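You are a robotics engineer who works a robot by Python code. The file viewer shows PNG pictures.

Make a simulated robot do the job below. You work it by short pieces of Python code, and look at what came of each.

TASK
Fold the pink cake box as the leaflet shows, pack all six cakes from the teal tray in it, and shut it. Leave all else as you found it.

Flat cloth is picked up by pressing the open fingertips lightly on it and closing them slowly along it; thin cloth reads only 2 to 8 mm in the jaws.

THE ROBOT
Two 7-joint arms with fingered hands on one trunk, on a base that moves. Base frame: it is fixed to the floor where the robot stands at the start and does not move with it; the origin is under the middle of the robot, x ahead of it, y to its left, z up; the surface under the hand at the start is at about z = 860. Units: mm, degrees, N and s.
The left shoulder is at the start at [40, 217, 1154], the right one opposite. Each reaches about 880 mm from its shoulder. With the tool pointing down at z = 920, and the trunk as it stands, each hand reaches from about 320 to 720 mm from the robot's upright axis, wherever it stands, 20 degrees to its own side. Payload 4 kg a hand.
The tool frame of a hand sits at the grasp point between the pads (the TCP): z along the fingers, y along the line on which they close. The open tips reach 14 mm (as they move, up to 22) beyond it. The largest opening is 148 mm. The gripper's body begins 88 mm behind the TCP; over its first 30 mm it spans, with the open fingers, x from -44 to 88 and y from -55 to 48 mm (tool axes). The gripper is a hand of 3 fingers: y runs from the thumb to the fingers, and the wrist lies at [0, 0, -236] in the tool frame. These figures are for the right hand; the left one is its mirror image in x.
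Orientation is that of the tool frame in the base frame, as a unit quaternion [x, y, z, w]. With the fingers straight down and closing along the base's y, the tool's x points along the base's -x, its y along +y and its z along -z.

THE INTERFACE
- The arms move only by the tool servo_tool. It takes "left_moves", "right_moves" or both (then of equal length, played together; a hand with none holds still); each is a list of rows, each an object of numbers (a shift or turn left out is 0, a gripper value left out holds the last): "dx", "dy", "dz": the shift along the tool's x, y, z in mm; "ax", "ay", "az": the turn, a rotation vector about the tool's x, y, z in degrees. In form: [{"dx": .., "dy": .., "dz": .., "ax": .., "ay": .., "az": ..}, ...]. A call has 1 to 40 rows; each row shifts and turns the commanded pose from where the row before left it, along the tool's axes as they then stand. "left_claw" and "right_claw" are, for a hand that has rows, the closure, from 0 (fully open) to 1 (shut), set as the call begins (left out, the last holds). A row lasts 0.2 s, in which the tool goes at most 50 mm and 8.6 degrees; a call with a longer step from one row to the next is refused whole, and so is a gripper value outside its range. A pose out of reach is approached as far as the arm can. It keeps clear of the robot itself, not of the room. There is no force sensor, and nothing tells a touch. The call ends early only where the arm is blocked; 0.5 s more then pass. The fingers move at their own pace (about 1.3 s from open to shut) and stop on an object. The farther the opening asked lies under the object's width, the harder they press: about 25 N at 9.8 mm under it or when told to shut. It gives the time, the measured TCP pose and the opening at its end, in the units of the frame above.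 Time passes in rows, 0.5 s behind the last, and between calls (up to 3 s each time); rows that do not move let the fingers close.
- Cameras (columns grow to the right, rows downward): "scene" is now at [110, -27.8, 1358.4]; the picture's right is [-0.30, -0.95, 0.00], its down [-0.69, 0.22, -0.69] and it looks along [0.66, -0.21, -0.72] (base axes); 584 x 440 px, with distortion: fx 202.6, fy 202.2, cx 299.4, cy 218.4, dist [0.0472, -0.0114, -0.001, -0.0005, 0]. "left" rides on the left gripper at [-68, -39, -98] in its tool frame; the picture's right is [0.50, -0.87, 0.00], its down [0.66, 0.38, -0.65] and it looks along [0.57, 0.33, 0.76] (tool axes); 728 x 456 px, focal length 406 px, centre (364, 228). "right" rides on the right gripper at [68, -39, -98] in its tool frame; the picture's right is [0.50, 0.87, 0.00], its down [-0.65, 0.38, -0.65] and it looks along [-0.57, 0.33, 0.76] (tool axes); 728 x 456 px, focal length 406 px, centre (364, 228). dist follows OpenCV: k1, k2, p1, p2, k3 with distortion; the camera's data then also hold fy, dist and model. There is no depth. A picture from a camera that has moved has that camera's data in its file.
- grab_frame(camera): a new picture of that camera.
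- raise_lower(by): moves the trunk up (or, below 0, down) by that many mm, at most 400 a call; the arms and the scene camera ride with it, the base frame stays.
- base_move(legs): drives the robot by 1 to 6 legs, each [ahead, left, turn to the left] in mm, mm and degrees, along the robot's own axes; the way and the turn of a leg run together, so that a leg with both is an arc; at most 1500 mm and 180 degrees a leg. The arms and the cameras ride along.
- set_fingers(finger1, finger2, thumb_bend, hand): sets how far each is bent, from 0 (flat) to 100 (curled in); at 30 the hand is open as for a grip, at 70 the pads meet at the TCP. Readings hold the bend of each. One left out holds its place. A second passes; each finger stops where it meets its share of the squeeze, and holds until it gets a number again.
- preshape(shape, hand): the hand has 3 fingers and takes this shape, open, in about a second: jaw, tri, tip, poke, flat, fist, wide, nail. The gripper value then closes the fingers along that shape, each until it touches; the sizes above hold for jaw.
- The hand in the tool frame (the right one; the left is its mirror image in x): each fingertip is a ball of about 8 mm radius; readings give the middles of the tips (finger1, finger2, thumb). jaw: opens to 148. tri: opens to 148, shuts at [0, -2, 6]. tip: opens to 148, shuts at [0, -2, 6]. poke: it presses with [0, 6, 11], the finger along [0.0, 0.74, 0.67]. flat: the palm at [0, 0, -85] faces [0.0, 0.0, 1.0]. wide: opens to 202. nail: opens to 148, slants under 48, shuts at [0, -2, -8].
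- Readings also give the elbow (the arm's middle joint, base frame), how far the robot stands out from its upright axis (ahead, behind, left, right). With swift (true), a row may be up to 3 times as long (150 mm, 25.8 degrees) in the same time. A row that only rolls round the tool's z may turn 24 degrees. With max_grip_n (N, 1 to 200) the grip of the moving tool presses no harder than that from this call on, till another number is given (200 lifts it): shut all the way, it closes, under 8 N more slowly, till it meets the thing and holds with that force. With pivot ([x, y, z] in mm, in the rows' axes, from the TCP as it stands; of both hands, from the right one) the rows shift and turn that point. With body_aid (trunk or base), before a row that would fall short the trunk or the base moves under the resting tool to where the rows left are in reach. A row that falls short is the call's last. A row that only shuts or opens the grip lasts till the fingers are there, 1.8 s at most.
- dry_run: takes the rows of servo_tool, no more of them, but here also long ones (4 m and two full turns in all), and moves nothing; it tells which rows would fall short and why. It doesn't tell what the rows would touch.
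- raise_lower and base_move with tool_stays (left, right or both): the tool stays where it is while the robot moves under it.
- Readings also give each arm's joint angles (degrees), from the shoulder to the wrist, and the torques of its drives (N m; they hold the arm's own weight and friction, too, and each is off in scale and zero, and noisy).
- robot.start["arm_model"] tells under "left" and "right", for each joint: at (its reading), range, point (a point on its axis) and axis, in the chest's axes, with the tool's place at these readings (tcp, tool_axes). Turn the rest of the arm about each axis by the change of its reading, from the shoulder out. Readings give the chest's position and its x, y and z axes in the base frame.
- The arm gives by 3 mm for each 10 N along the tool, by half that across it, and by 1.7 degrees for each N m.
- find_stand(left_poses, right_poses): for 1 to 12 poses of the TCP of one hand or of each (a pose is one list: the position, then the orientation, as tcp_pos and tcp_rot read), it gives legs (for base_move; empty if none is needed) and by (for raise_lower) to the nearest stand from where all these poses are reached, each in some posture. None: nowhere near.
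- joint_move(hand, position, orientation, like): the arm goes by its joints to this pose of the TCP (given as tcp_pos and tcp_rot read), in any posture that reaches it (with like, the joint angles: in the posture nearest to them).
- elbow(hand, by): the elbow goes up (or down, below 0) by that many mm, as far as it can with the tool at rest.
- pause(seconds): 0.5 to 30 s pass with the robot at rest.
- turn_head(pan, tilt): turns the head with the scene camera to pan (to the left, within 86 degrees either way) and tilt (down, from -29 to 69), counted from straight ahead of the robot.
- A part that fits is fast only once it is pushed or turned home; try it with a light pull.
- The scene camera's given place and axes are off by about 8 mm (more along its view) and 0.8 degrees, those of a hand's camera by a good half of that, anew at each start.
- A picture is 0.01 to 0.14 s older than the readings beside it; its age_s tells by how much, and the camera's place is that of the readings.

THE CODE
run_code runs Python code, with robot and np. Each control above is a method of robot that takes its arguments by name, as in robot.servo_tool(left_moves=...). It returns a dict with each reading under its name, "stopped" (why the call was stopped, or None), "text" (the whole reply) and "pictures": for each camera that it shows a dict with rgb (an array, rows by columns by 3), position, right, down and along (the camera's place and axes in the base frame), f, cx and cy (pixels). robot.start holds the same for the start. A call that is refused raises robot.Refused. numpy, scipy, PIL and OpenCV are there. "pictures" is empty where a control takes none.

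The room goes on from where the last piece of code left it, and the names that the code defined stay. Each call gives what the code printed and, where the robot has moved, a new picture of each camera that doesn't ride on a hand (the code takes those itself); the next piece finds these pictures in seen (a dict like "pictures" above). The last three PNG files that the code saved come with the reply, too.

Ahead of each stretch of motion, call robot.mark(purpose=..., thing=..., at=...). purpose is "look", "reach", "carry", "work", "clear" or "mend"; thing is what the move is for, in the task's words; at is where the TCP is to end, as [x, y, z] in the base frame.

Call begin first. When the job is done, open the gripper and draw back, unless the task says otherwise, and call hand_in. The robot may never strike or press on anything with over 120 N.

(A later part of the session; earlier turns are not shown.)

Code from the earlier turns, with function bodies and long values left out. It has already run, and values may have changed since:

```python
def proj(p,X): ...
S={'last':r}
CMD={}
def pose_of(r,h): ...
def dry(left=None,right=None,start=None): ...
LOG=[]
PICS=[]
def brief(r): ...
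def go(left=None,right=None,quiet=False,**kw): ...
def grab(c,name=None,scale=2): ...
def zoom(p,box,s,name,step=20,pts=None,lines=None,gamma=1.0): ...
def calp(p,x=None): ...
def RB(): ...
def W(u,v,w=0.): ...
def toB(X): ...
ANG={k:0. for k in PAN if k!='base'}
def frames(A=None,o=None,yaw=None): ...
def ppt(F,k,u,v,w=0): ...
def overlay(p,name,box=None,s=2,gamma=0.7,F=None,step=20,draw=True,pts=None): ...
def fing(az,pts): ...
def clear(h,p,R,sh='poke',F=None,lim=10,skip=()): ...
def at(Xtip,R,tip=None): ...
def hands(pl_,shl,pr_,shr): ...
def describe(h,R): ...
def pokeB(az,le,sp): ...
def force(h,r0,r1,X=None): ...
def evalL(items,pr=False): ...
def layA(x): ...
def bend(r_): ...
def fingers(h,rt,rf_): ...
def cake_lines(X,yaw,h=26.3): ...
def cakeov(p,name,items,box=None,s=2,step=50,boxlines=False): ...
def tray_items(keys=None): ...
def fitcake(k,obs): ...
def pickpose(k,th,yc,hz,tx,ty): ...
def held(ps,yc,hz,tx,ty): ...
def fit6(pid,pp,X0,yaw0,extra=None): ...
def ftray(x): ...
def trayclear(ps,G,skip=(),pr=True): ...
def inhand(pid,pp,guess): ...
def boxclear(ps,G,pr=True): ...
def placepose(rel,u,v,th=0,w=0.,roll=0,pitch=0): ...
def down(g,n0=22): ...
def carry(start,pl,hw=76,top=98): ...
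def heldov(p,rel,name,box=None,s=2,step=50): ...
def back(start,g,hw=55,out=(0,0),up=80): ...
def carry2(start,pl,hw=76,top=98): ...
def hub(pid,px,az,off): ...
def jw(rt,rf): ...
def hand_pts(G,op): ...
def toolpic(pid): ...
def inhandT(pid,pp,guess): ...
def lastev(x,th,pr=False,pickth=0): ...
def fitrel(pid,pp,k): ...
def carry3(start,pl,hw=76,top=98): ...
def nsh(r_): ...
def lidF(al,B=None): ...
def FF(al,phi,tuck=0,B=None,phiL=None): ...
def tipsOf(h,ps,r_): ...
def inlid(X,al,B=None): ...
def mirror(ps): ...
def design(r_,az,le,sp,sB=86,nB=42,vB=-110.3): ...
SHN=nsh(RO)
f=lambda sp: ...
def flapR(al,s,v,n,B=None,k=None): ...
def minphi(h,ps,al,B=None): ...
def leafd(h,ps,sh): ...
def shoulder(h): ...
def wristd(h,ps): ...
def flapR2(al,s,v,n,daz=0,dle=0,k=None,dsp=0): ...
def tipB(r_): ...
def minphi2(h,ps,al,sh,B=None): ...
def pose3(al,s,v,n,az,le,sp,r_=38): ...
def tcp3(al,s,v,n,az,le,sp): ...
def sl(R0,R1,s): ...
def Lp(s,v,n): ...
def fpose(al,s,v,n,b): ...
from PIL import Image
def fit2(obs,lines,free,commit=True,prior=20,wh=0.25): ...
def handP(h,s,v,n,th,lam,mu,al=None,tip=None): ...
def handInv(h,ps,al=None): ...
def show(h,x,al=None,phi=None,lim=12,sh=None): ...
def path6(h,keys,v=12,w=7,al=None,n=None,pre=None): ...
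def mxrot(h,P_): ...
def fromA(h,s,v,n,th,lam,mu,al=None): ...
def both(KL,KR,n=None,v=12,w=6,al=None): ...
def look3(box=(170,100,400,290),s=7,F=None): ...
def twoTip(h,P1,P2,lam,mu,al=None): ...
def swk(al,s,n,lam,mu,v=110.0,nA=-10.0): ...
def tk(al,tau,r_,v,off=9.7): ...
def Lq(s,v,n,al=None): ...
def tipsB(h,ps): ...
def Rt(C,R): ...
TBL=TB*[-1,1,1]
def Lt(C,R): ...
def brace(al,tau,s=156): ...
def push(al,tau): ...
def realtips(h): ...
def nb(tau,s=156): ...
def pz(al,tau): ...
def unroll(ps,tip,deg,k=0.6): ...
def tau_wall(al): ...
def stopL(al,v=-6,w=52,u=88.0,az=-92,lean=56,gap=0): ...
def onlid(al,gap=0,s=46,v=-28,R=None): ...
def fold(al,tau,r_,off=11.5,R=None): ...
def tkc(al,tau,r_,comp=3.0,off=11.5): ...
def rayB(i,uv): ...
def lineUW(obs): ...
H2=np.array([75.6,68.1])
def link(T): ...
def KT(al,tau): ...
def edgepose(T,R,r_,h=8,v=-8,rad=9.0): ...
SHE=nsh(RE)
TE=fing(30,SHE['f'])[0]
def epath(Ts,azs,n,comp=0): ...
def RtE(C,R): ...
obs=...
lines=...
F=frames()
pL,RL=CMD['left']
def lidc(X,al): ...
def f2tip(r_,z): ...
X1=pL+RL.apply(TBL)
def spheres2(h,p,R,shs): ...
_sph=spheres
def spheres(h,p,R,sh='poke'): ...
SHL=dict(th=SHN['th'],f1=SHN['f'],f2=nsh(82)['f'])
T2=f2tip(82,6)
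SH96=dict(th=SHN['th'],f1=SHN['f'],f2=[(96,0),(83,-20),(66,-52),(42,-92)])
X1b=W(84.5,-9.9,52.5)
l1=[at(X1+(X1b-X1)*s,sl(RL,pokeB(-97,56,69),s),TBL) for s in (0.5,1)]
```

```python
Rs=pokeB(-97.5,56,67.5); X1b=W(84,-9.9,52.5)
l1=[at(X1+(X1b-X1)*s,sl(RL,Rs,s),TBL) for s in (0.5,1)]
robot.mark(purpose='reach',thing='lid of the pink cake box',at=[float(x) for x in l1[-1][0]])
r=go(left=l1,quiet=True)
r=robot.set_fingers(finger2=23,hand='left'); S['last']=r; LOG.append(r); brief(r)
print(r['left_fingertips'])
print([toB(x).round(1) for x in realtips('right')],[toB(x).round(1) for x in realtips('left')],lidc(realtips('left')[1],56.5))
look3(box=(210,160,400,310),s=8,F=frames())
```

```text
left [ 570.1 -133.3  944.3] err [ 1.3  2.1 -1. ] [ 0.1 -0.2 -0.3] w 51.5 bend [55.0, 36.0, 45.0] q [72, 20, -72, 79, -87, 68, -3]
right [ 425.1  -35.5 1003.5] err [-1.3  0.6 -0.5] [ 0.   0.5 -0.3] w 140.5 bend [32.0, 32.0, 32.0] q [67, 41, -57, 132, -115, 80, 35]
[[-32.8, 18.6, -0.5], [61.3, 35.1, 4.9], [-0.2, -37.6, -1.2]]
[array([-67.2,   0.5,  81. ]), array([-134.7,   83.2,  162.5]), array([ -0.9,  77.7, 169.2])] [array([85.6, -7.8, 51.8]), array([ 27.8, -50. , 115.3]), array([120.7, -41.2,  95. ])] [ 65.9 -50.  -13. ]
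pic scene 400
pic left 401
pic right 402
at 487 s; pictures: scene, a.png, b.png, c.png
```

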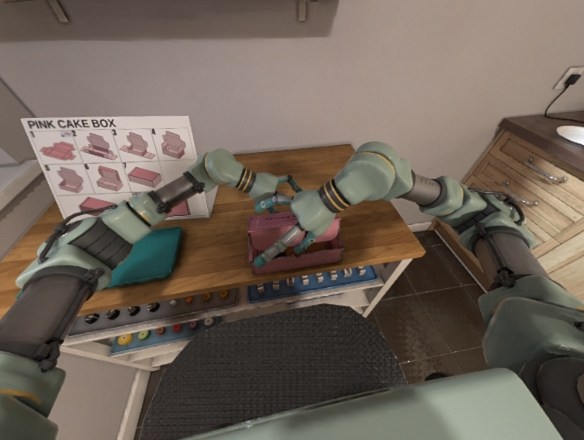

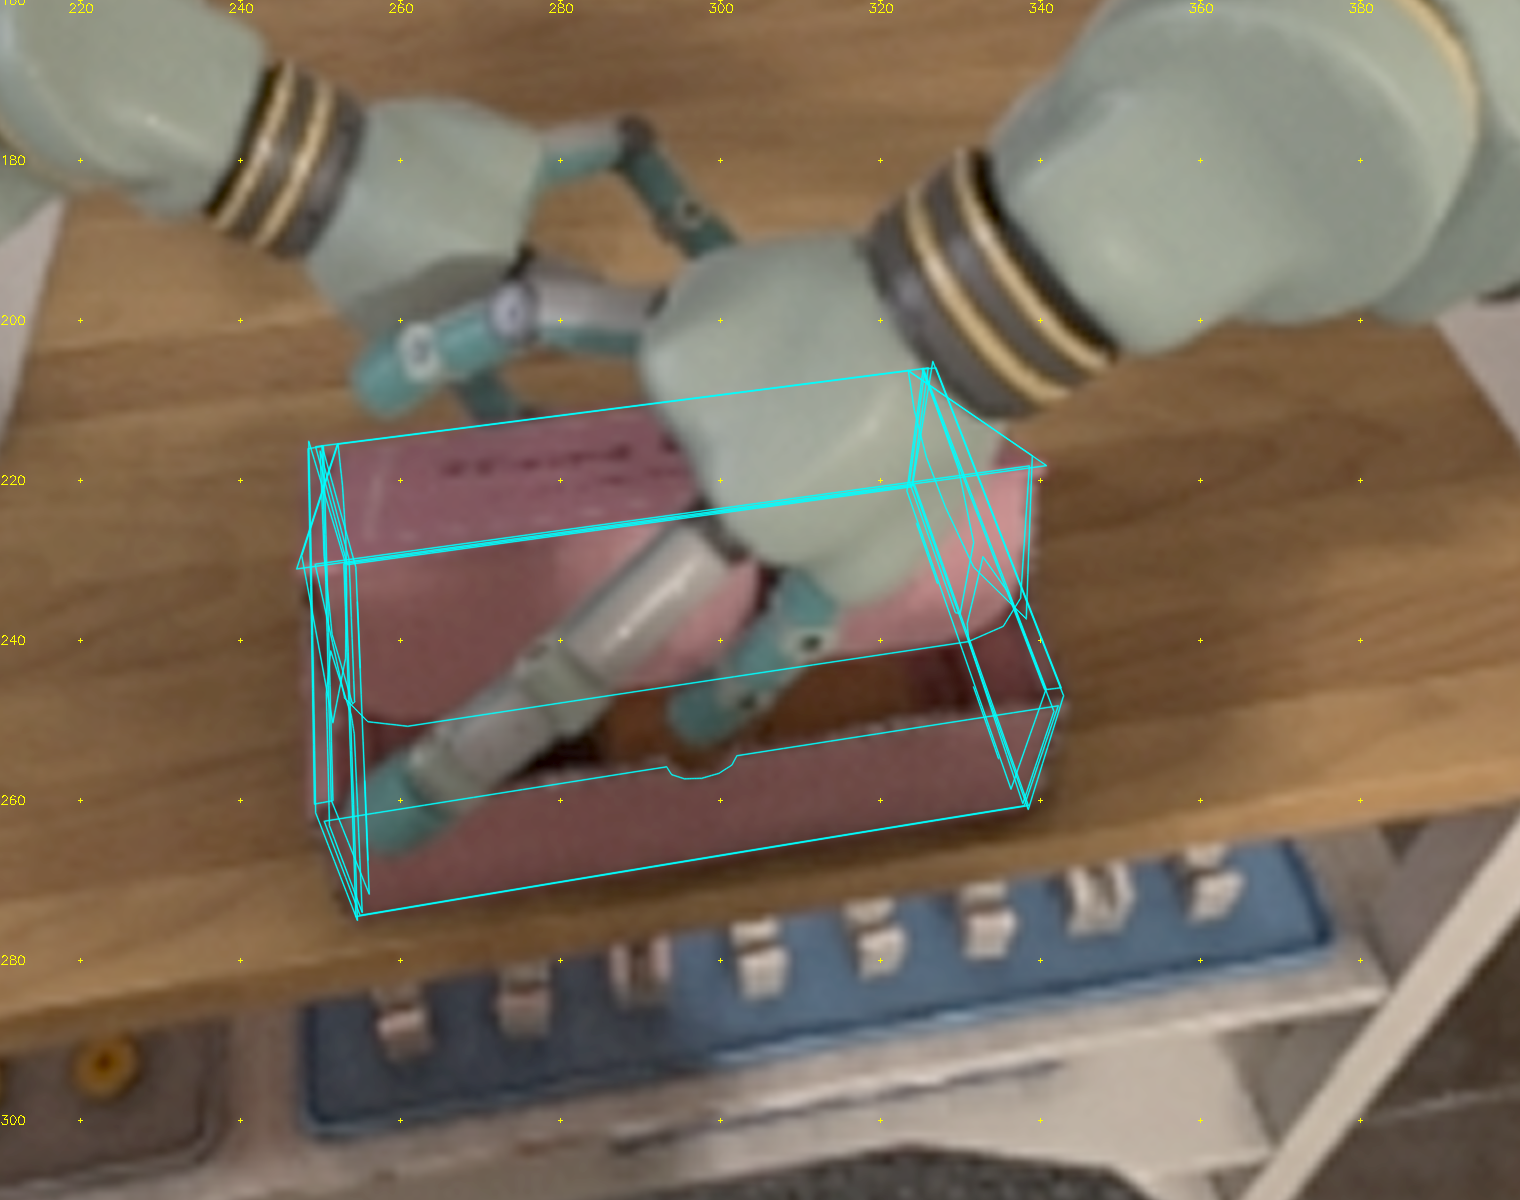

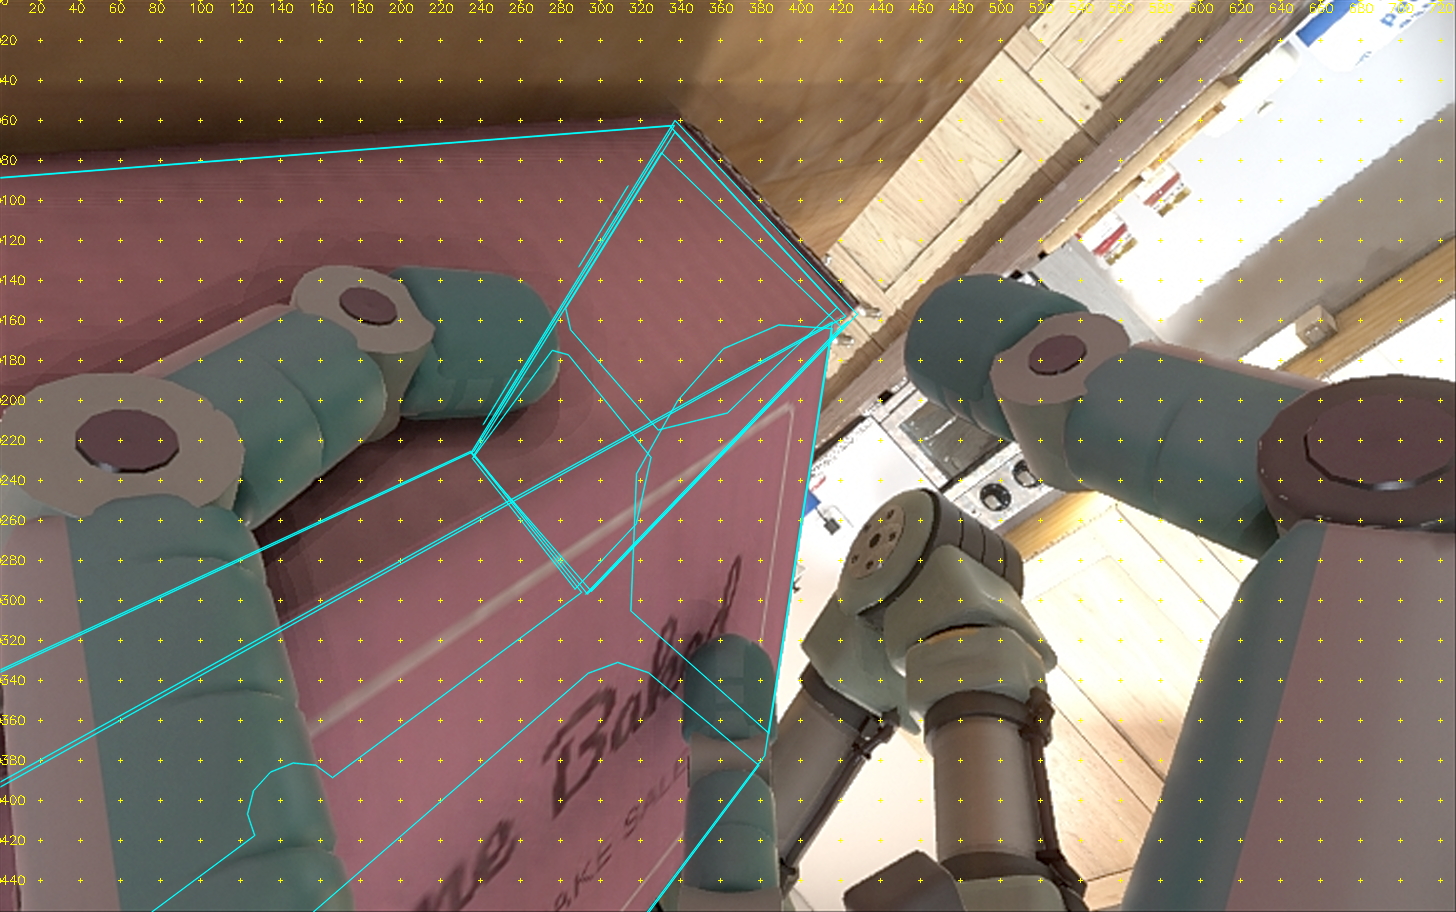

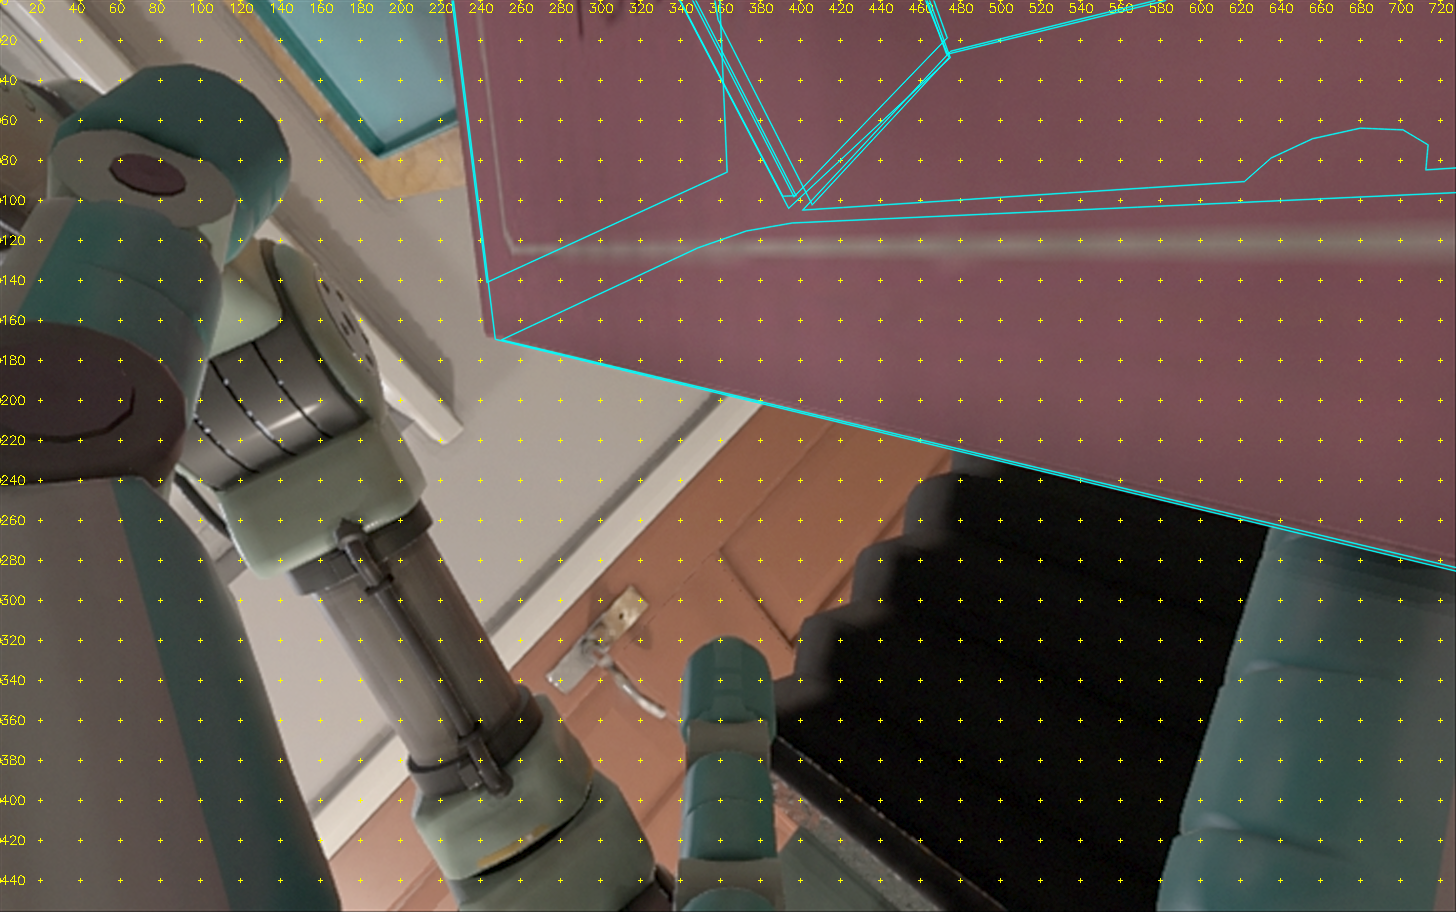

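```python
rr=robot.grab_frame(camera='left'); print([k for k in rr.keys()]); print(rr['text'][:1500])
```

```text
['stopped', 'text', 'taken', 'pictures']
taken
at 487 s; pictures: none, as the robot has not moved
```

```python
p=grab('left')
cand=[(70.6,4.9),(77,6),(82,6),(90,3),(96,0),(103,-5)]
pl=pose_of(S['last'],'left')
X=np.array([pl[0]+pl[1].apply(f2tip(*c)) for c in cand]); print(proj(calp(p),X)[0].round(1))
im1=zoom(PICS[401],(280,260,460,456),4,None,pts=proj(calp(p),X)[0],gamma=0.7); im2=zoom(p,(280,260,460,456),4,None,pts=proj(calp(p),X)[0],gamma=0.7)
Image.fromarray(np.hstack([im1,im2])).save('b.png')
print(S['last']['text'][:1200])
```

```text
pic left 403
[[366.5 339. ]
 [366.4 345. ]
 [366.3 351.1]
 [366.3 366.1]
 [366.2 378.6]
 [366.2 395.8]]
t: 486.9
left_tcp_pos: [570.1, -133.3, 944.3]
left_tcp_rot: [-0.392, 0.792, -0.354, -0.307]
left_width: 51.5
left_shape: fingers
left_bend: [55.0, 36.0, 45.0]
left_fingertips: [[-32.8, 18.6, -0.5], [61.3, 35.1, 4.9], [-0.2, -37.6, -1.2]]
left_joint angles: [71.8, 19.8, -71.8, 79.4, -87.0, 67.6, -2.9]
left_joint torques: [14.14, -1.16, 6.53, 2.83, 1.11, 0.15, 0.06]
left_elbow: [460.2, 291.2, 1051.8]
right_tcp_pos: [425.1, -35.5, 1003.5]
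right_tcp_rot: [0.758, -0.516, -0.152, -0.368]
right_width: 140.5
right_shape: nail
right_bend: [32.0, 32.0, 32.0]
right_fingertips: [[68.2, 38.2, 5.5], [-66.1, 38.8, 5.8], [-0.1, -77.9, 5.6]]
right_joint angles: [67.1, 40.7, -56.9, 132.2, -114.9, 79.8, 34.6]
right_joint torques: [16.82, 2.09, 6.24, 0.08, -1.04, -1.15, -0.13]
right_elbow: [307.6, -445.9, 1053.9]
trunk travel left (down, up): [-324.0, 182.0]
robot x, y, heading: [47.0, 31.5, -7.2]
stands out: [643.0, 276.0, 390.0, 512.0]
chest position: [51.5, 26.3, 1152.6]
chest axes: [[0.992, -0.1261, -0.0047], [0.1261, 0.992, 0.0003], [0.0046, -0.0009, 1.0]]
head pan, tilt: [-9.9, 48.1]
at 487 s; pictures: b.png
```

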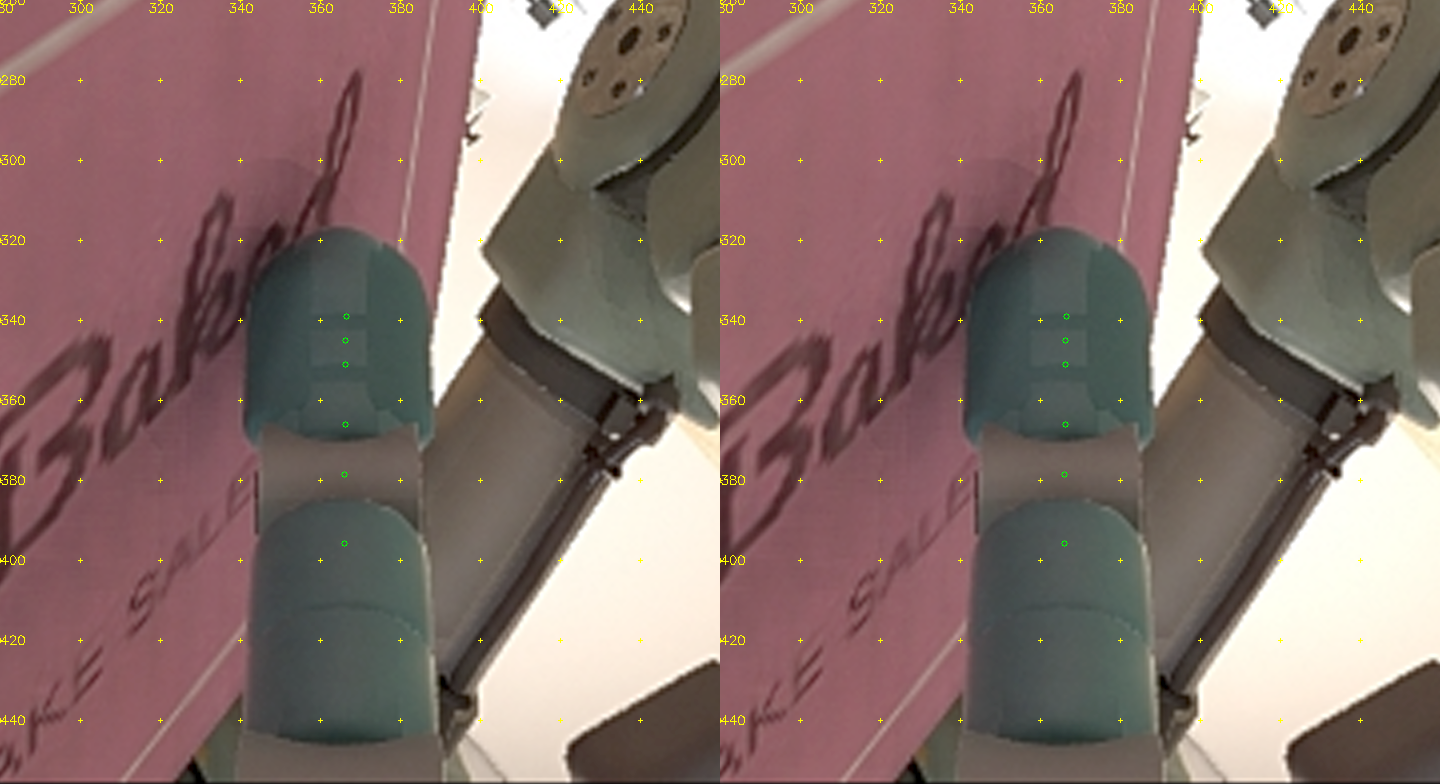

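```python
r=robot.pause(seconds=0.5); S['last']=r; LOG.append(r); brief(r)
print(r['t'],r['left_fingertips'])
print([toB(x).round(1) for x in realtips('right')],[toB(x).round(1) for x in realtips('left')],lidc(realtips('left')[1],56.5))
```

```text
left [ 570.2 -133.3  944.3] err [ 1.4  2.1 -1. ] [ 0.1 -0.2 -0.3] w 51.5 bend [55.0, 31.0, 45.0] q [72, 20, -72, 79, -87, 68, -3]
right [ 425.1  -35.4 1003.4] err [-1.3  0.7 -0.6] [ 0.   0.5 -0.3] w 139.8 bend [32.0, 32.0, 32.0] q [67, 41, -57, 132, -115, 80, 34]
487.4 [[-32.8, 18.6, -0.5], [69.3, 40.6, 5.5], [-0.2, -37.6, -1.2]]
[array([-69.3,   1.8,  80.8]), array([-134.7,   83.3,  162.4]), array([ -0.9,  77.8, 169.1])] [array([85.7, -7.8, 51.8]), array([ 19.4, -52.3, 119.3]), array([120.8, -41.2,  95. ])] [ 75.1 -52.3 -11.7]
at 487 s; pictures: scene
```

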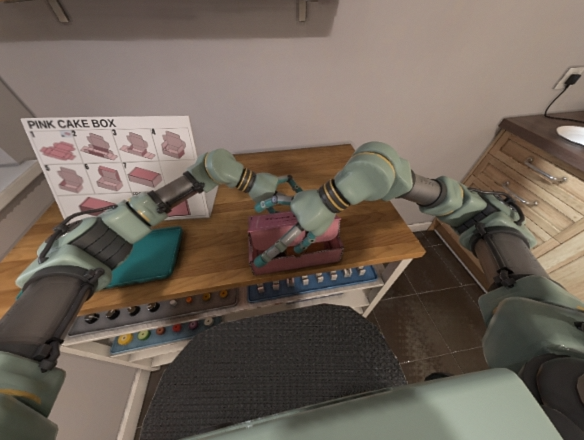

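```python
r=robot.pause(seconds=0.8); S['last']=r; LOG.append(r); brief(r)
print(r['t'],r['left_fingertips'])
print([toB(x).round(1) for x in realtips('right')],[toB(x).round(1) for x in realtips('left')],lidc(realtips('left')[1],56.5))
look3(box=(210,160,400,310),s=8,F=frames())
```

```text
left [ 570.1 -133.4  944.3] err [ 1.3  2.  -1. ] [ 0.1 -0.2 -0.3] w 51.5 bend [55.0, 23.0, 45.0] q [72, 20, -72, 79, -87, 68, -3]
right [ 425.1  -35.5 1003.5] err [-1.3  0.6 -0.5] [ 0.   0.5 -0.3] w 140.5 bend [32.0, 32.0, 32.0] q [67, 41, -57, 132, -115, 80, 34]
488.2 [[-32.8, 18.6, -0.5], [77.8, 44.9, 2.1], [-0.2, -37.6, -1.2]]
[array([-67.4,   0.3,  80.6]), array([-134.7,   83.2,  162.5]), array([ -0.9,  77.7, 169.2])] [array([85.6, -7.9, 51.8]), array([ 12. , -52.1, 126.4]), array([120.7, -41.3,  95. ])] [ 85.1 -52.1 -13.5]
pic scene 404
pic left 405
pic right 406
at 488 s; pictures: scene, a.png, b.png, c.png
```

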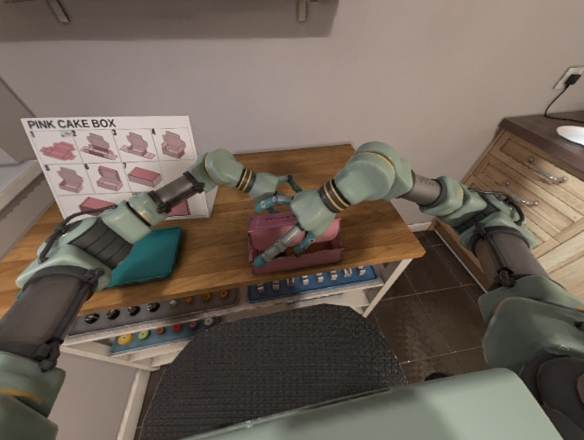

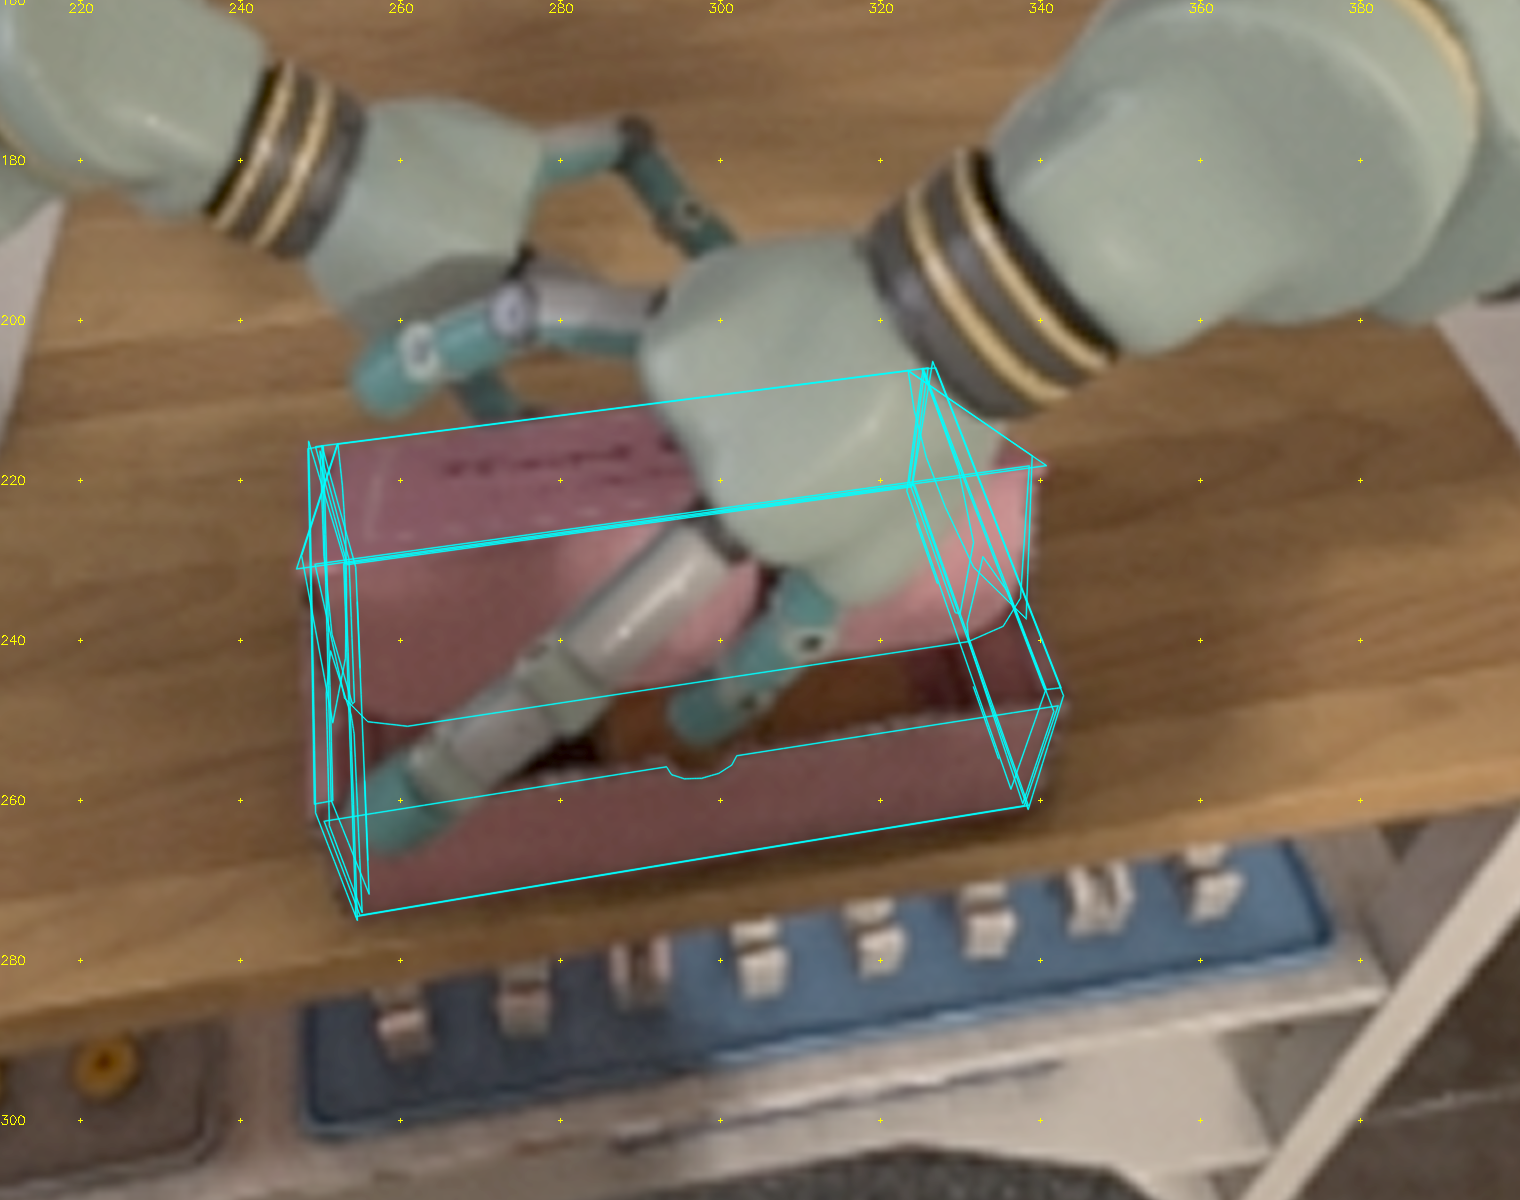

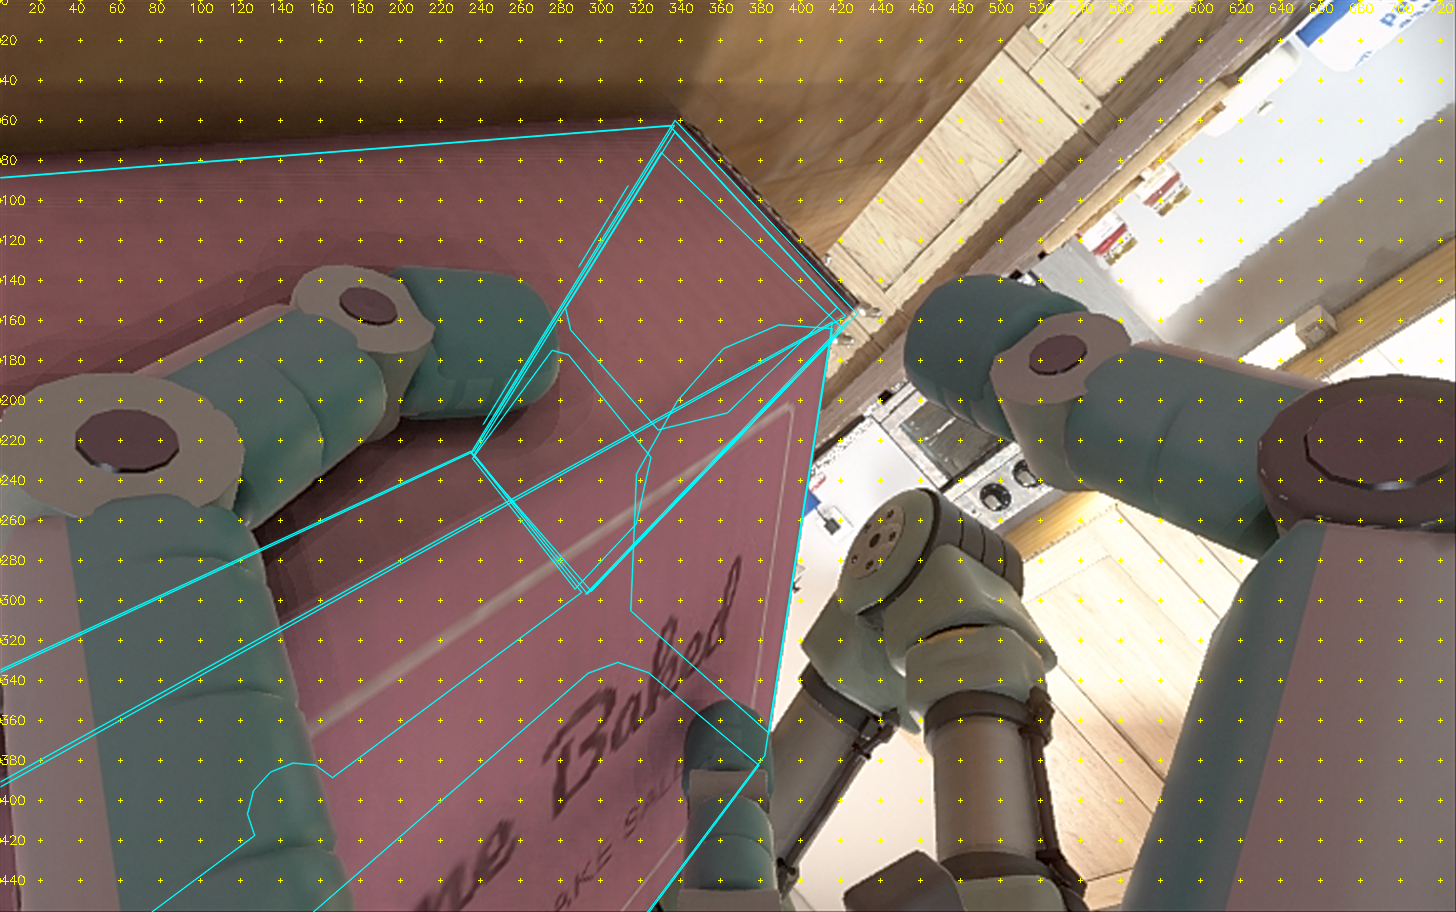

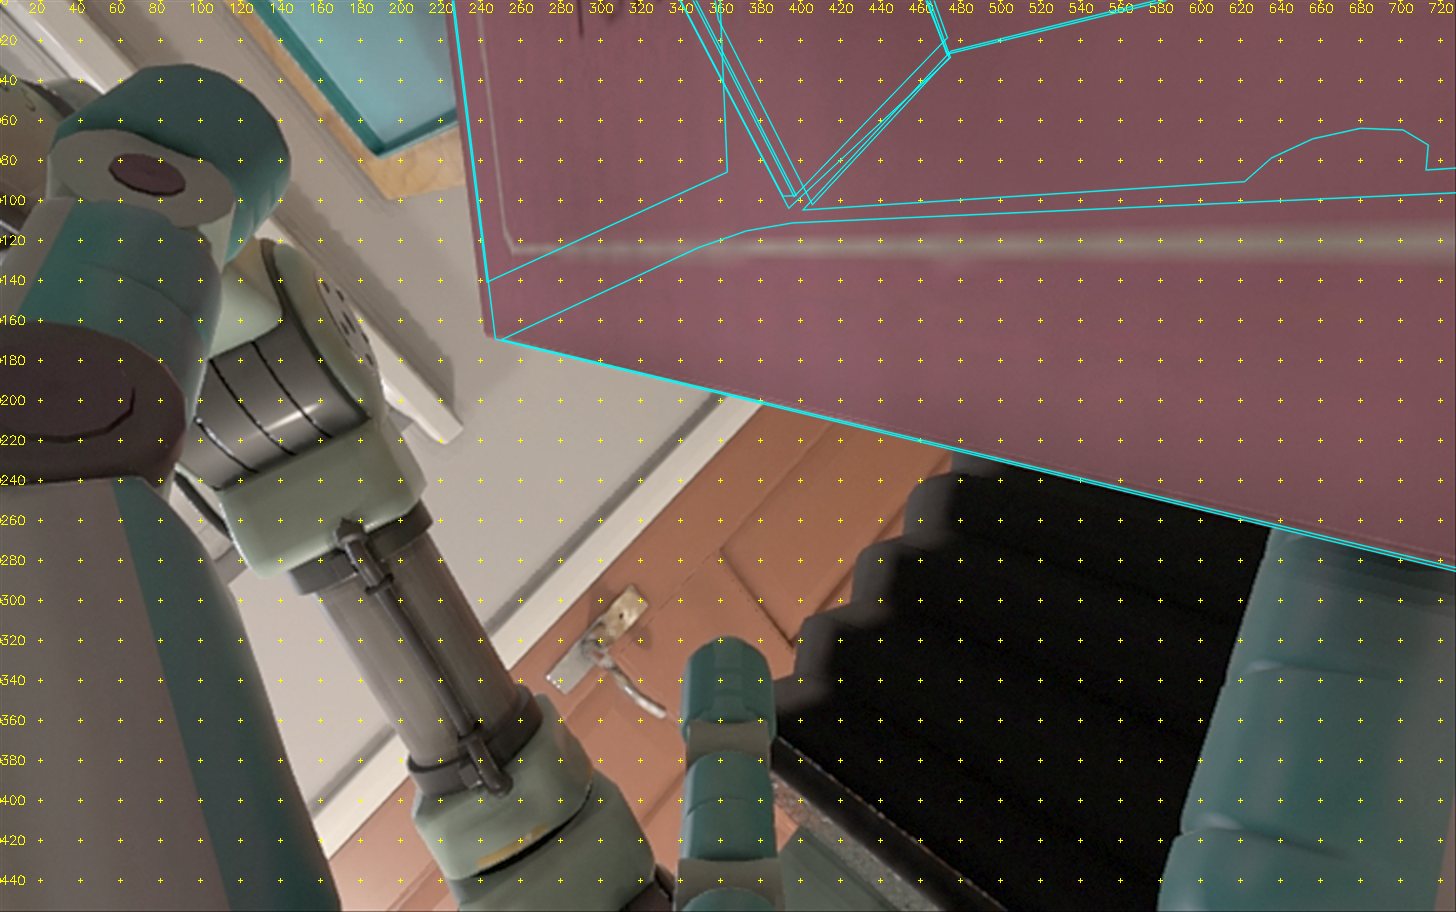

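```python
T2=np.array(S['last']['left_fingertips'][1]); SHL=dict(th=SHN['th'],f1=SHN['f'],f2=[(90,2),(80,-19),(66,-51.5),(42,-92)])
pL,RL=CMD['left']; c0=lidc(pL+RL.apply(T2),56.5); print('cmd f2 in lid frame',c0)
S2,V2=c0[0],c0[1]; AL0=56.5+np.degrees(np.arctan2(c0[2]+9.5,S2)); print(AL0)
def press(al):
    sp=np.interp(al,[AL0,60,70,80,90,100],[67.5,61.5,51,40,29,18]); az=np.interp(al,[AL0,100],[-97.5,-94])
    return at(W(*Lq(S2,V2,-9.5,al)),pokeB(az,56,sp),T2)
for al in (AL0,57,60,65,70,80,90,96):
    ps=press(al); print(round(al,1),'f1',toB(ps[0]+ps[1].apply(TBL)).round(1),clear('left',*ps,SHL,F=FF(al,88,100),lim=6),hands(ps,SHL,CMD['right'],SHE))
als=np.linspace(AL0,71,9)[1:]
lp=[press(al) for al in als]
pR,RR=CMD['right']; C0=toB(pR+RR.apply(TE)); Rc=pokeB(94,47,-56); C1=np.array([-73,0.8,82.5])
rp=[RtE(C0+(C1-C0)*s,sl(RR,Rc,s)) for s in np.clip(np.linspace(0,1,9)[1:]*1.25,0,1)]
print(min(hands(x,SHL,y,SHE) for x,y in zip(lp,rp)))
print(clear('right',rp[-1][0]+RB().apply([-2.5,0,-2]),rp[-1][1],SHE,F=FF(67,88,104),lim=12))
dry(left=lp,right=rp)
```

```text
cmd f2 in lid frame [ 86.5 -54.6 -14.1]
53.455924226636405
53.5 f1 [84.5 -9.9 52.1] {'B:f10': -1.3, 'B:f11': -0.6, 'B:f12': 1.4, 'lid:f11': 5.4, 'lid:f12': 2.7, 'lid:f20': -0.5} (34.5, 'f20', 'cam')
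57 f1 [ 85.6 -12.4  51.3] {'B:f10': -0.2, 'B:f11': 1.3, 'B:f12': 3.6, 'lid:f12': 4.9, 'lid:f20': -0.5} (37.8, 'f20', 'cam')
60 f1 [ 86.5 -14.6  50.6] {'B:f10': 0.7, 'B:f11': 3.0, 'B:f12': 5.4, 'lid:f20': -0.5} (40.7, 'f20', 'cam')
65 f1 [ 89.  -18.9  50.3] {'B:f10': 3.2, 'lid:f20': -0.4} (45.7, 'f20', 'cam')
70 f1 [ 91.3 -23.5  50.2] {'B:f10': 5.5, 'lid:f20': -0.4} (45.8, 'palm', 'th0')
80 f1 [ 96.  -33.7  51.4] {'lid:f20': -0.3} (45.0, 'palm', 'th0')
90 f1 [ 99.7 -44.3  53.3] {'lid:f20': -0.3} (44.6, 'wrist', 'th0')
96 f1 [101.4 -50.7  54.8] {'lid:f20': -0.2} (41.1, 'wrist', 'th0')
(36.2, 'f20', 'cam')
{'F:f10': 7.9, 'lid:f11': 0.3, 'lid:f12': 0.3, 'tuck:f10': -5.2, 'tuck:f11': -3.0, 'tuck:f12': -0.3}
every row is in reach
left fingertips at the last pose, as now bent (base frame): [[576.0, -127.0, 911.0], [478.0, -146.0, 966.0], [590.0, -166.0, 963.0]]
right fingertips at the last pose, as now bent (base frame): [[414.0, -84.0, 944.0], [343.0, -4.0, 1026.0], [477.0, -4.0, 1033.0]]
at 488 s; pictures: scene
```

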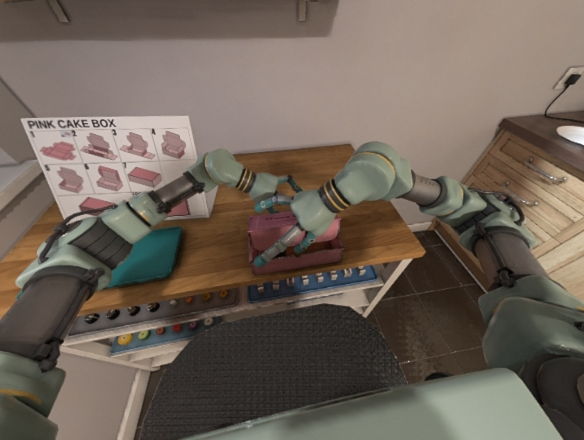

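```python
Rc=pokeB(89,47,-56)
rp=[RtE(C0+(C1-C0)*s,sl(RR,Rc,s)) for s in np.clip(np.linspace(0,1,9)[1:]*1.25,0,1)]
print(clear('right',rp[-1][0]+RB().apply([-2.5,0,-2]),rp[-1][1],SHE,F=FF(67,88,104),lim=12))
r0=S['last']
robot.mark(purpose='work',thing='lid of the pink cake box',at=[float(x) for x in lp[-1][0]])
r=go(left=lp,right=rp)
force('right',r0,r,X=realtips('right')[0]); force('left',r0,r,X=realtips('left')[1])
print([toB(x).round(1) for x in realtips('right')],[toB(x).round(1) for x in realtips('left')],lidc(realtips('left')[1],67))
look3(box=(210,160,400,310),s=8,F=FF(67,88,104))
```

```text
{'F:f10': 7.9, 'lid:f11': 3.3, 'lid:f12': 3.3, 'tuck:f10': -5.2, 'tuck:f11': -1.8, 'tuck:f12': 2.7}
left [ 564.6 -147.   942.1] err [ 0.6  1.  -0.8] [ 0.   0.7 -0.2] w 51.8 bend [55.0, 21.0, 45.0] q [71, 19, -72, 80, -88, 66, -16]
right [ 415.6  -35.4 1005.3] err [-0.5 -0.3 -0.2] [-0.1  0.3 -0.5] w 140.3 bend [32.0, 32.0, 32.0] q [67, 41, -57, 132, -112, 80, 30]
right pushes with (box frame) [0.5 1.9 2.3] res [ 0.24  0.58 -0.19 -0.19  0.06 -0.06  0.  ]
left pushes with (box frame) [ 1.9 -0.7 -5.8] res [ 0.44 -0.14  0.4   0.6  -0.1  -0.06 -0.23]
[array([-74.2,  -1.2,  83.2]), array([-146.3,   77.6,  164.1]), array([-12.5,  81.2, 171.2])] [array([ 90.9, -22.5,  49.8]), array([ -2.6, -54.2, 109.9]), array([110.9, -59.4, 100.6])] [ 88.3 -54.2  -7.9]
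pic scene 407
pic left 408
pic right 409
at 490 s; pictures: scene, a.png, b.png, c.png
```

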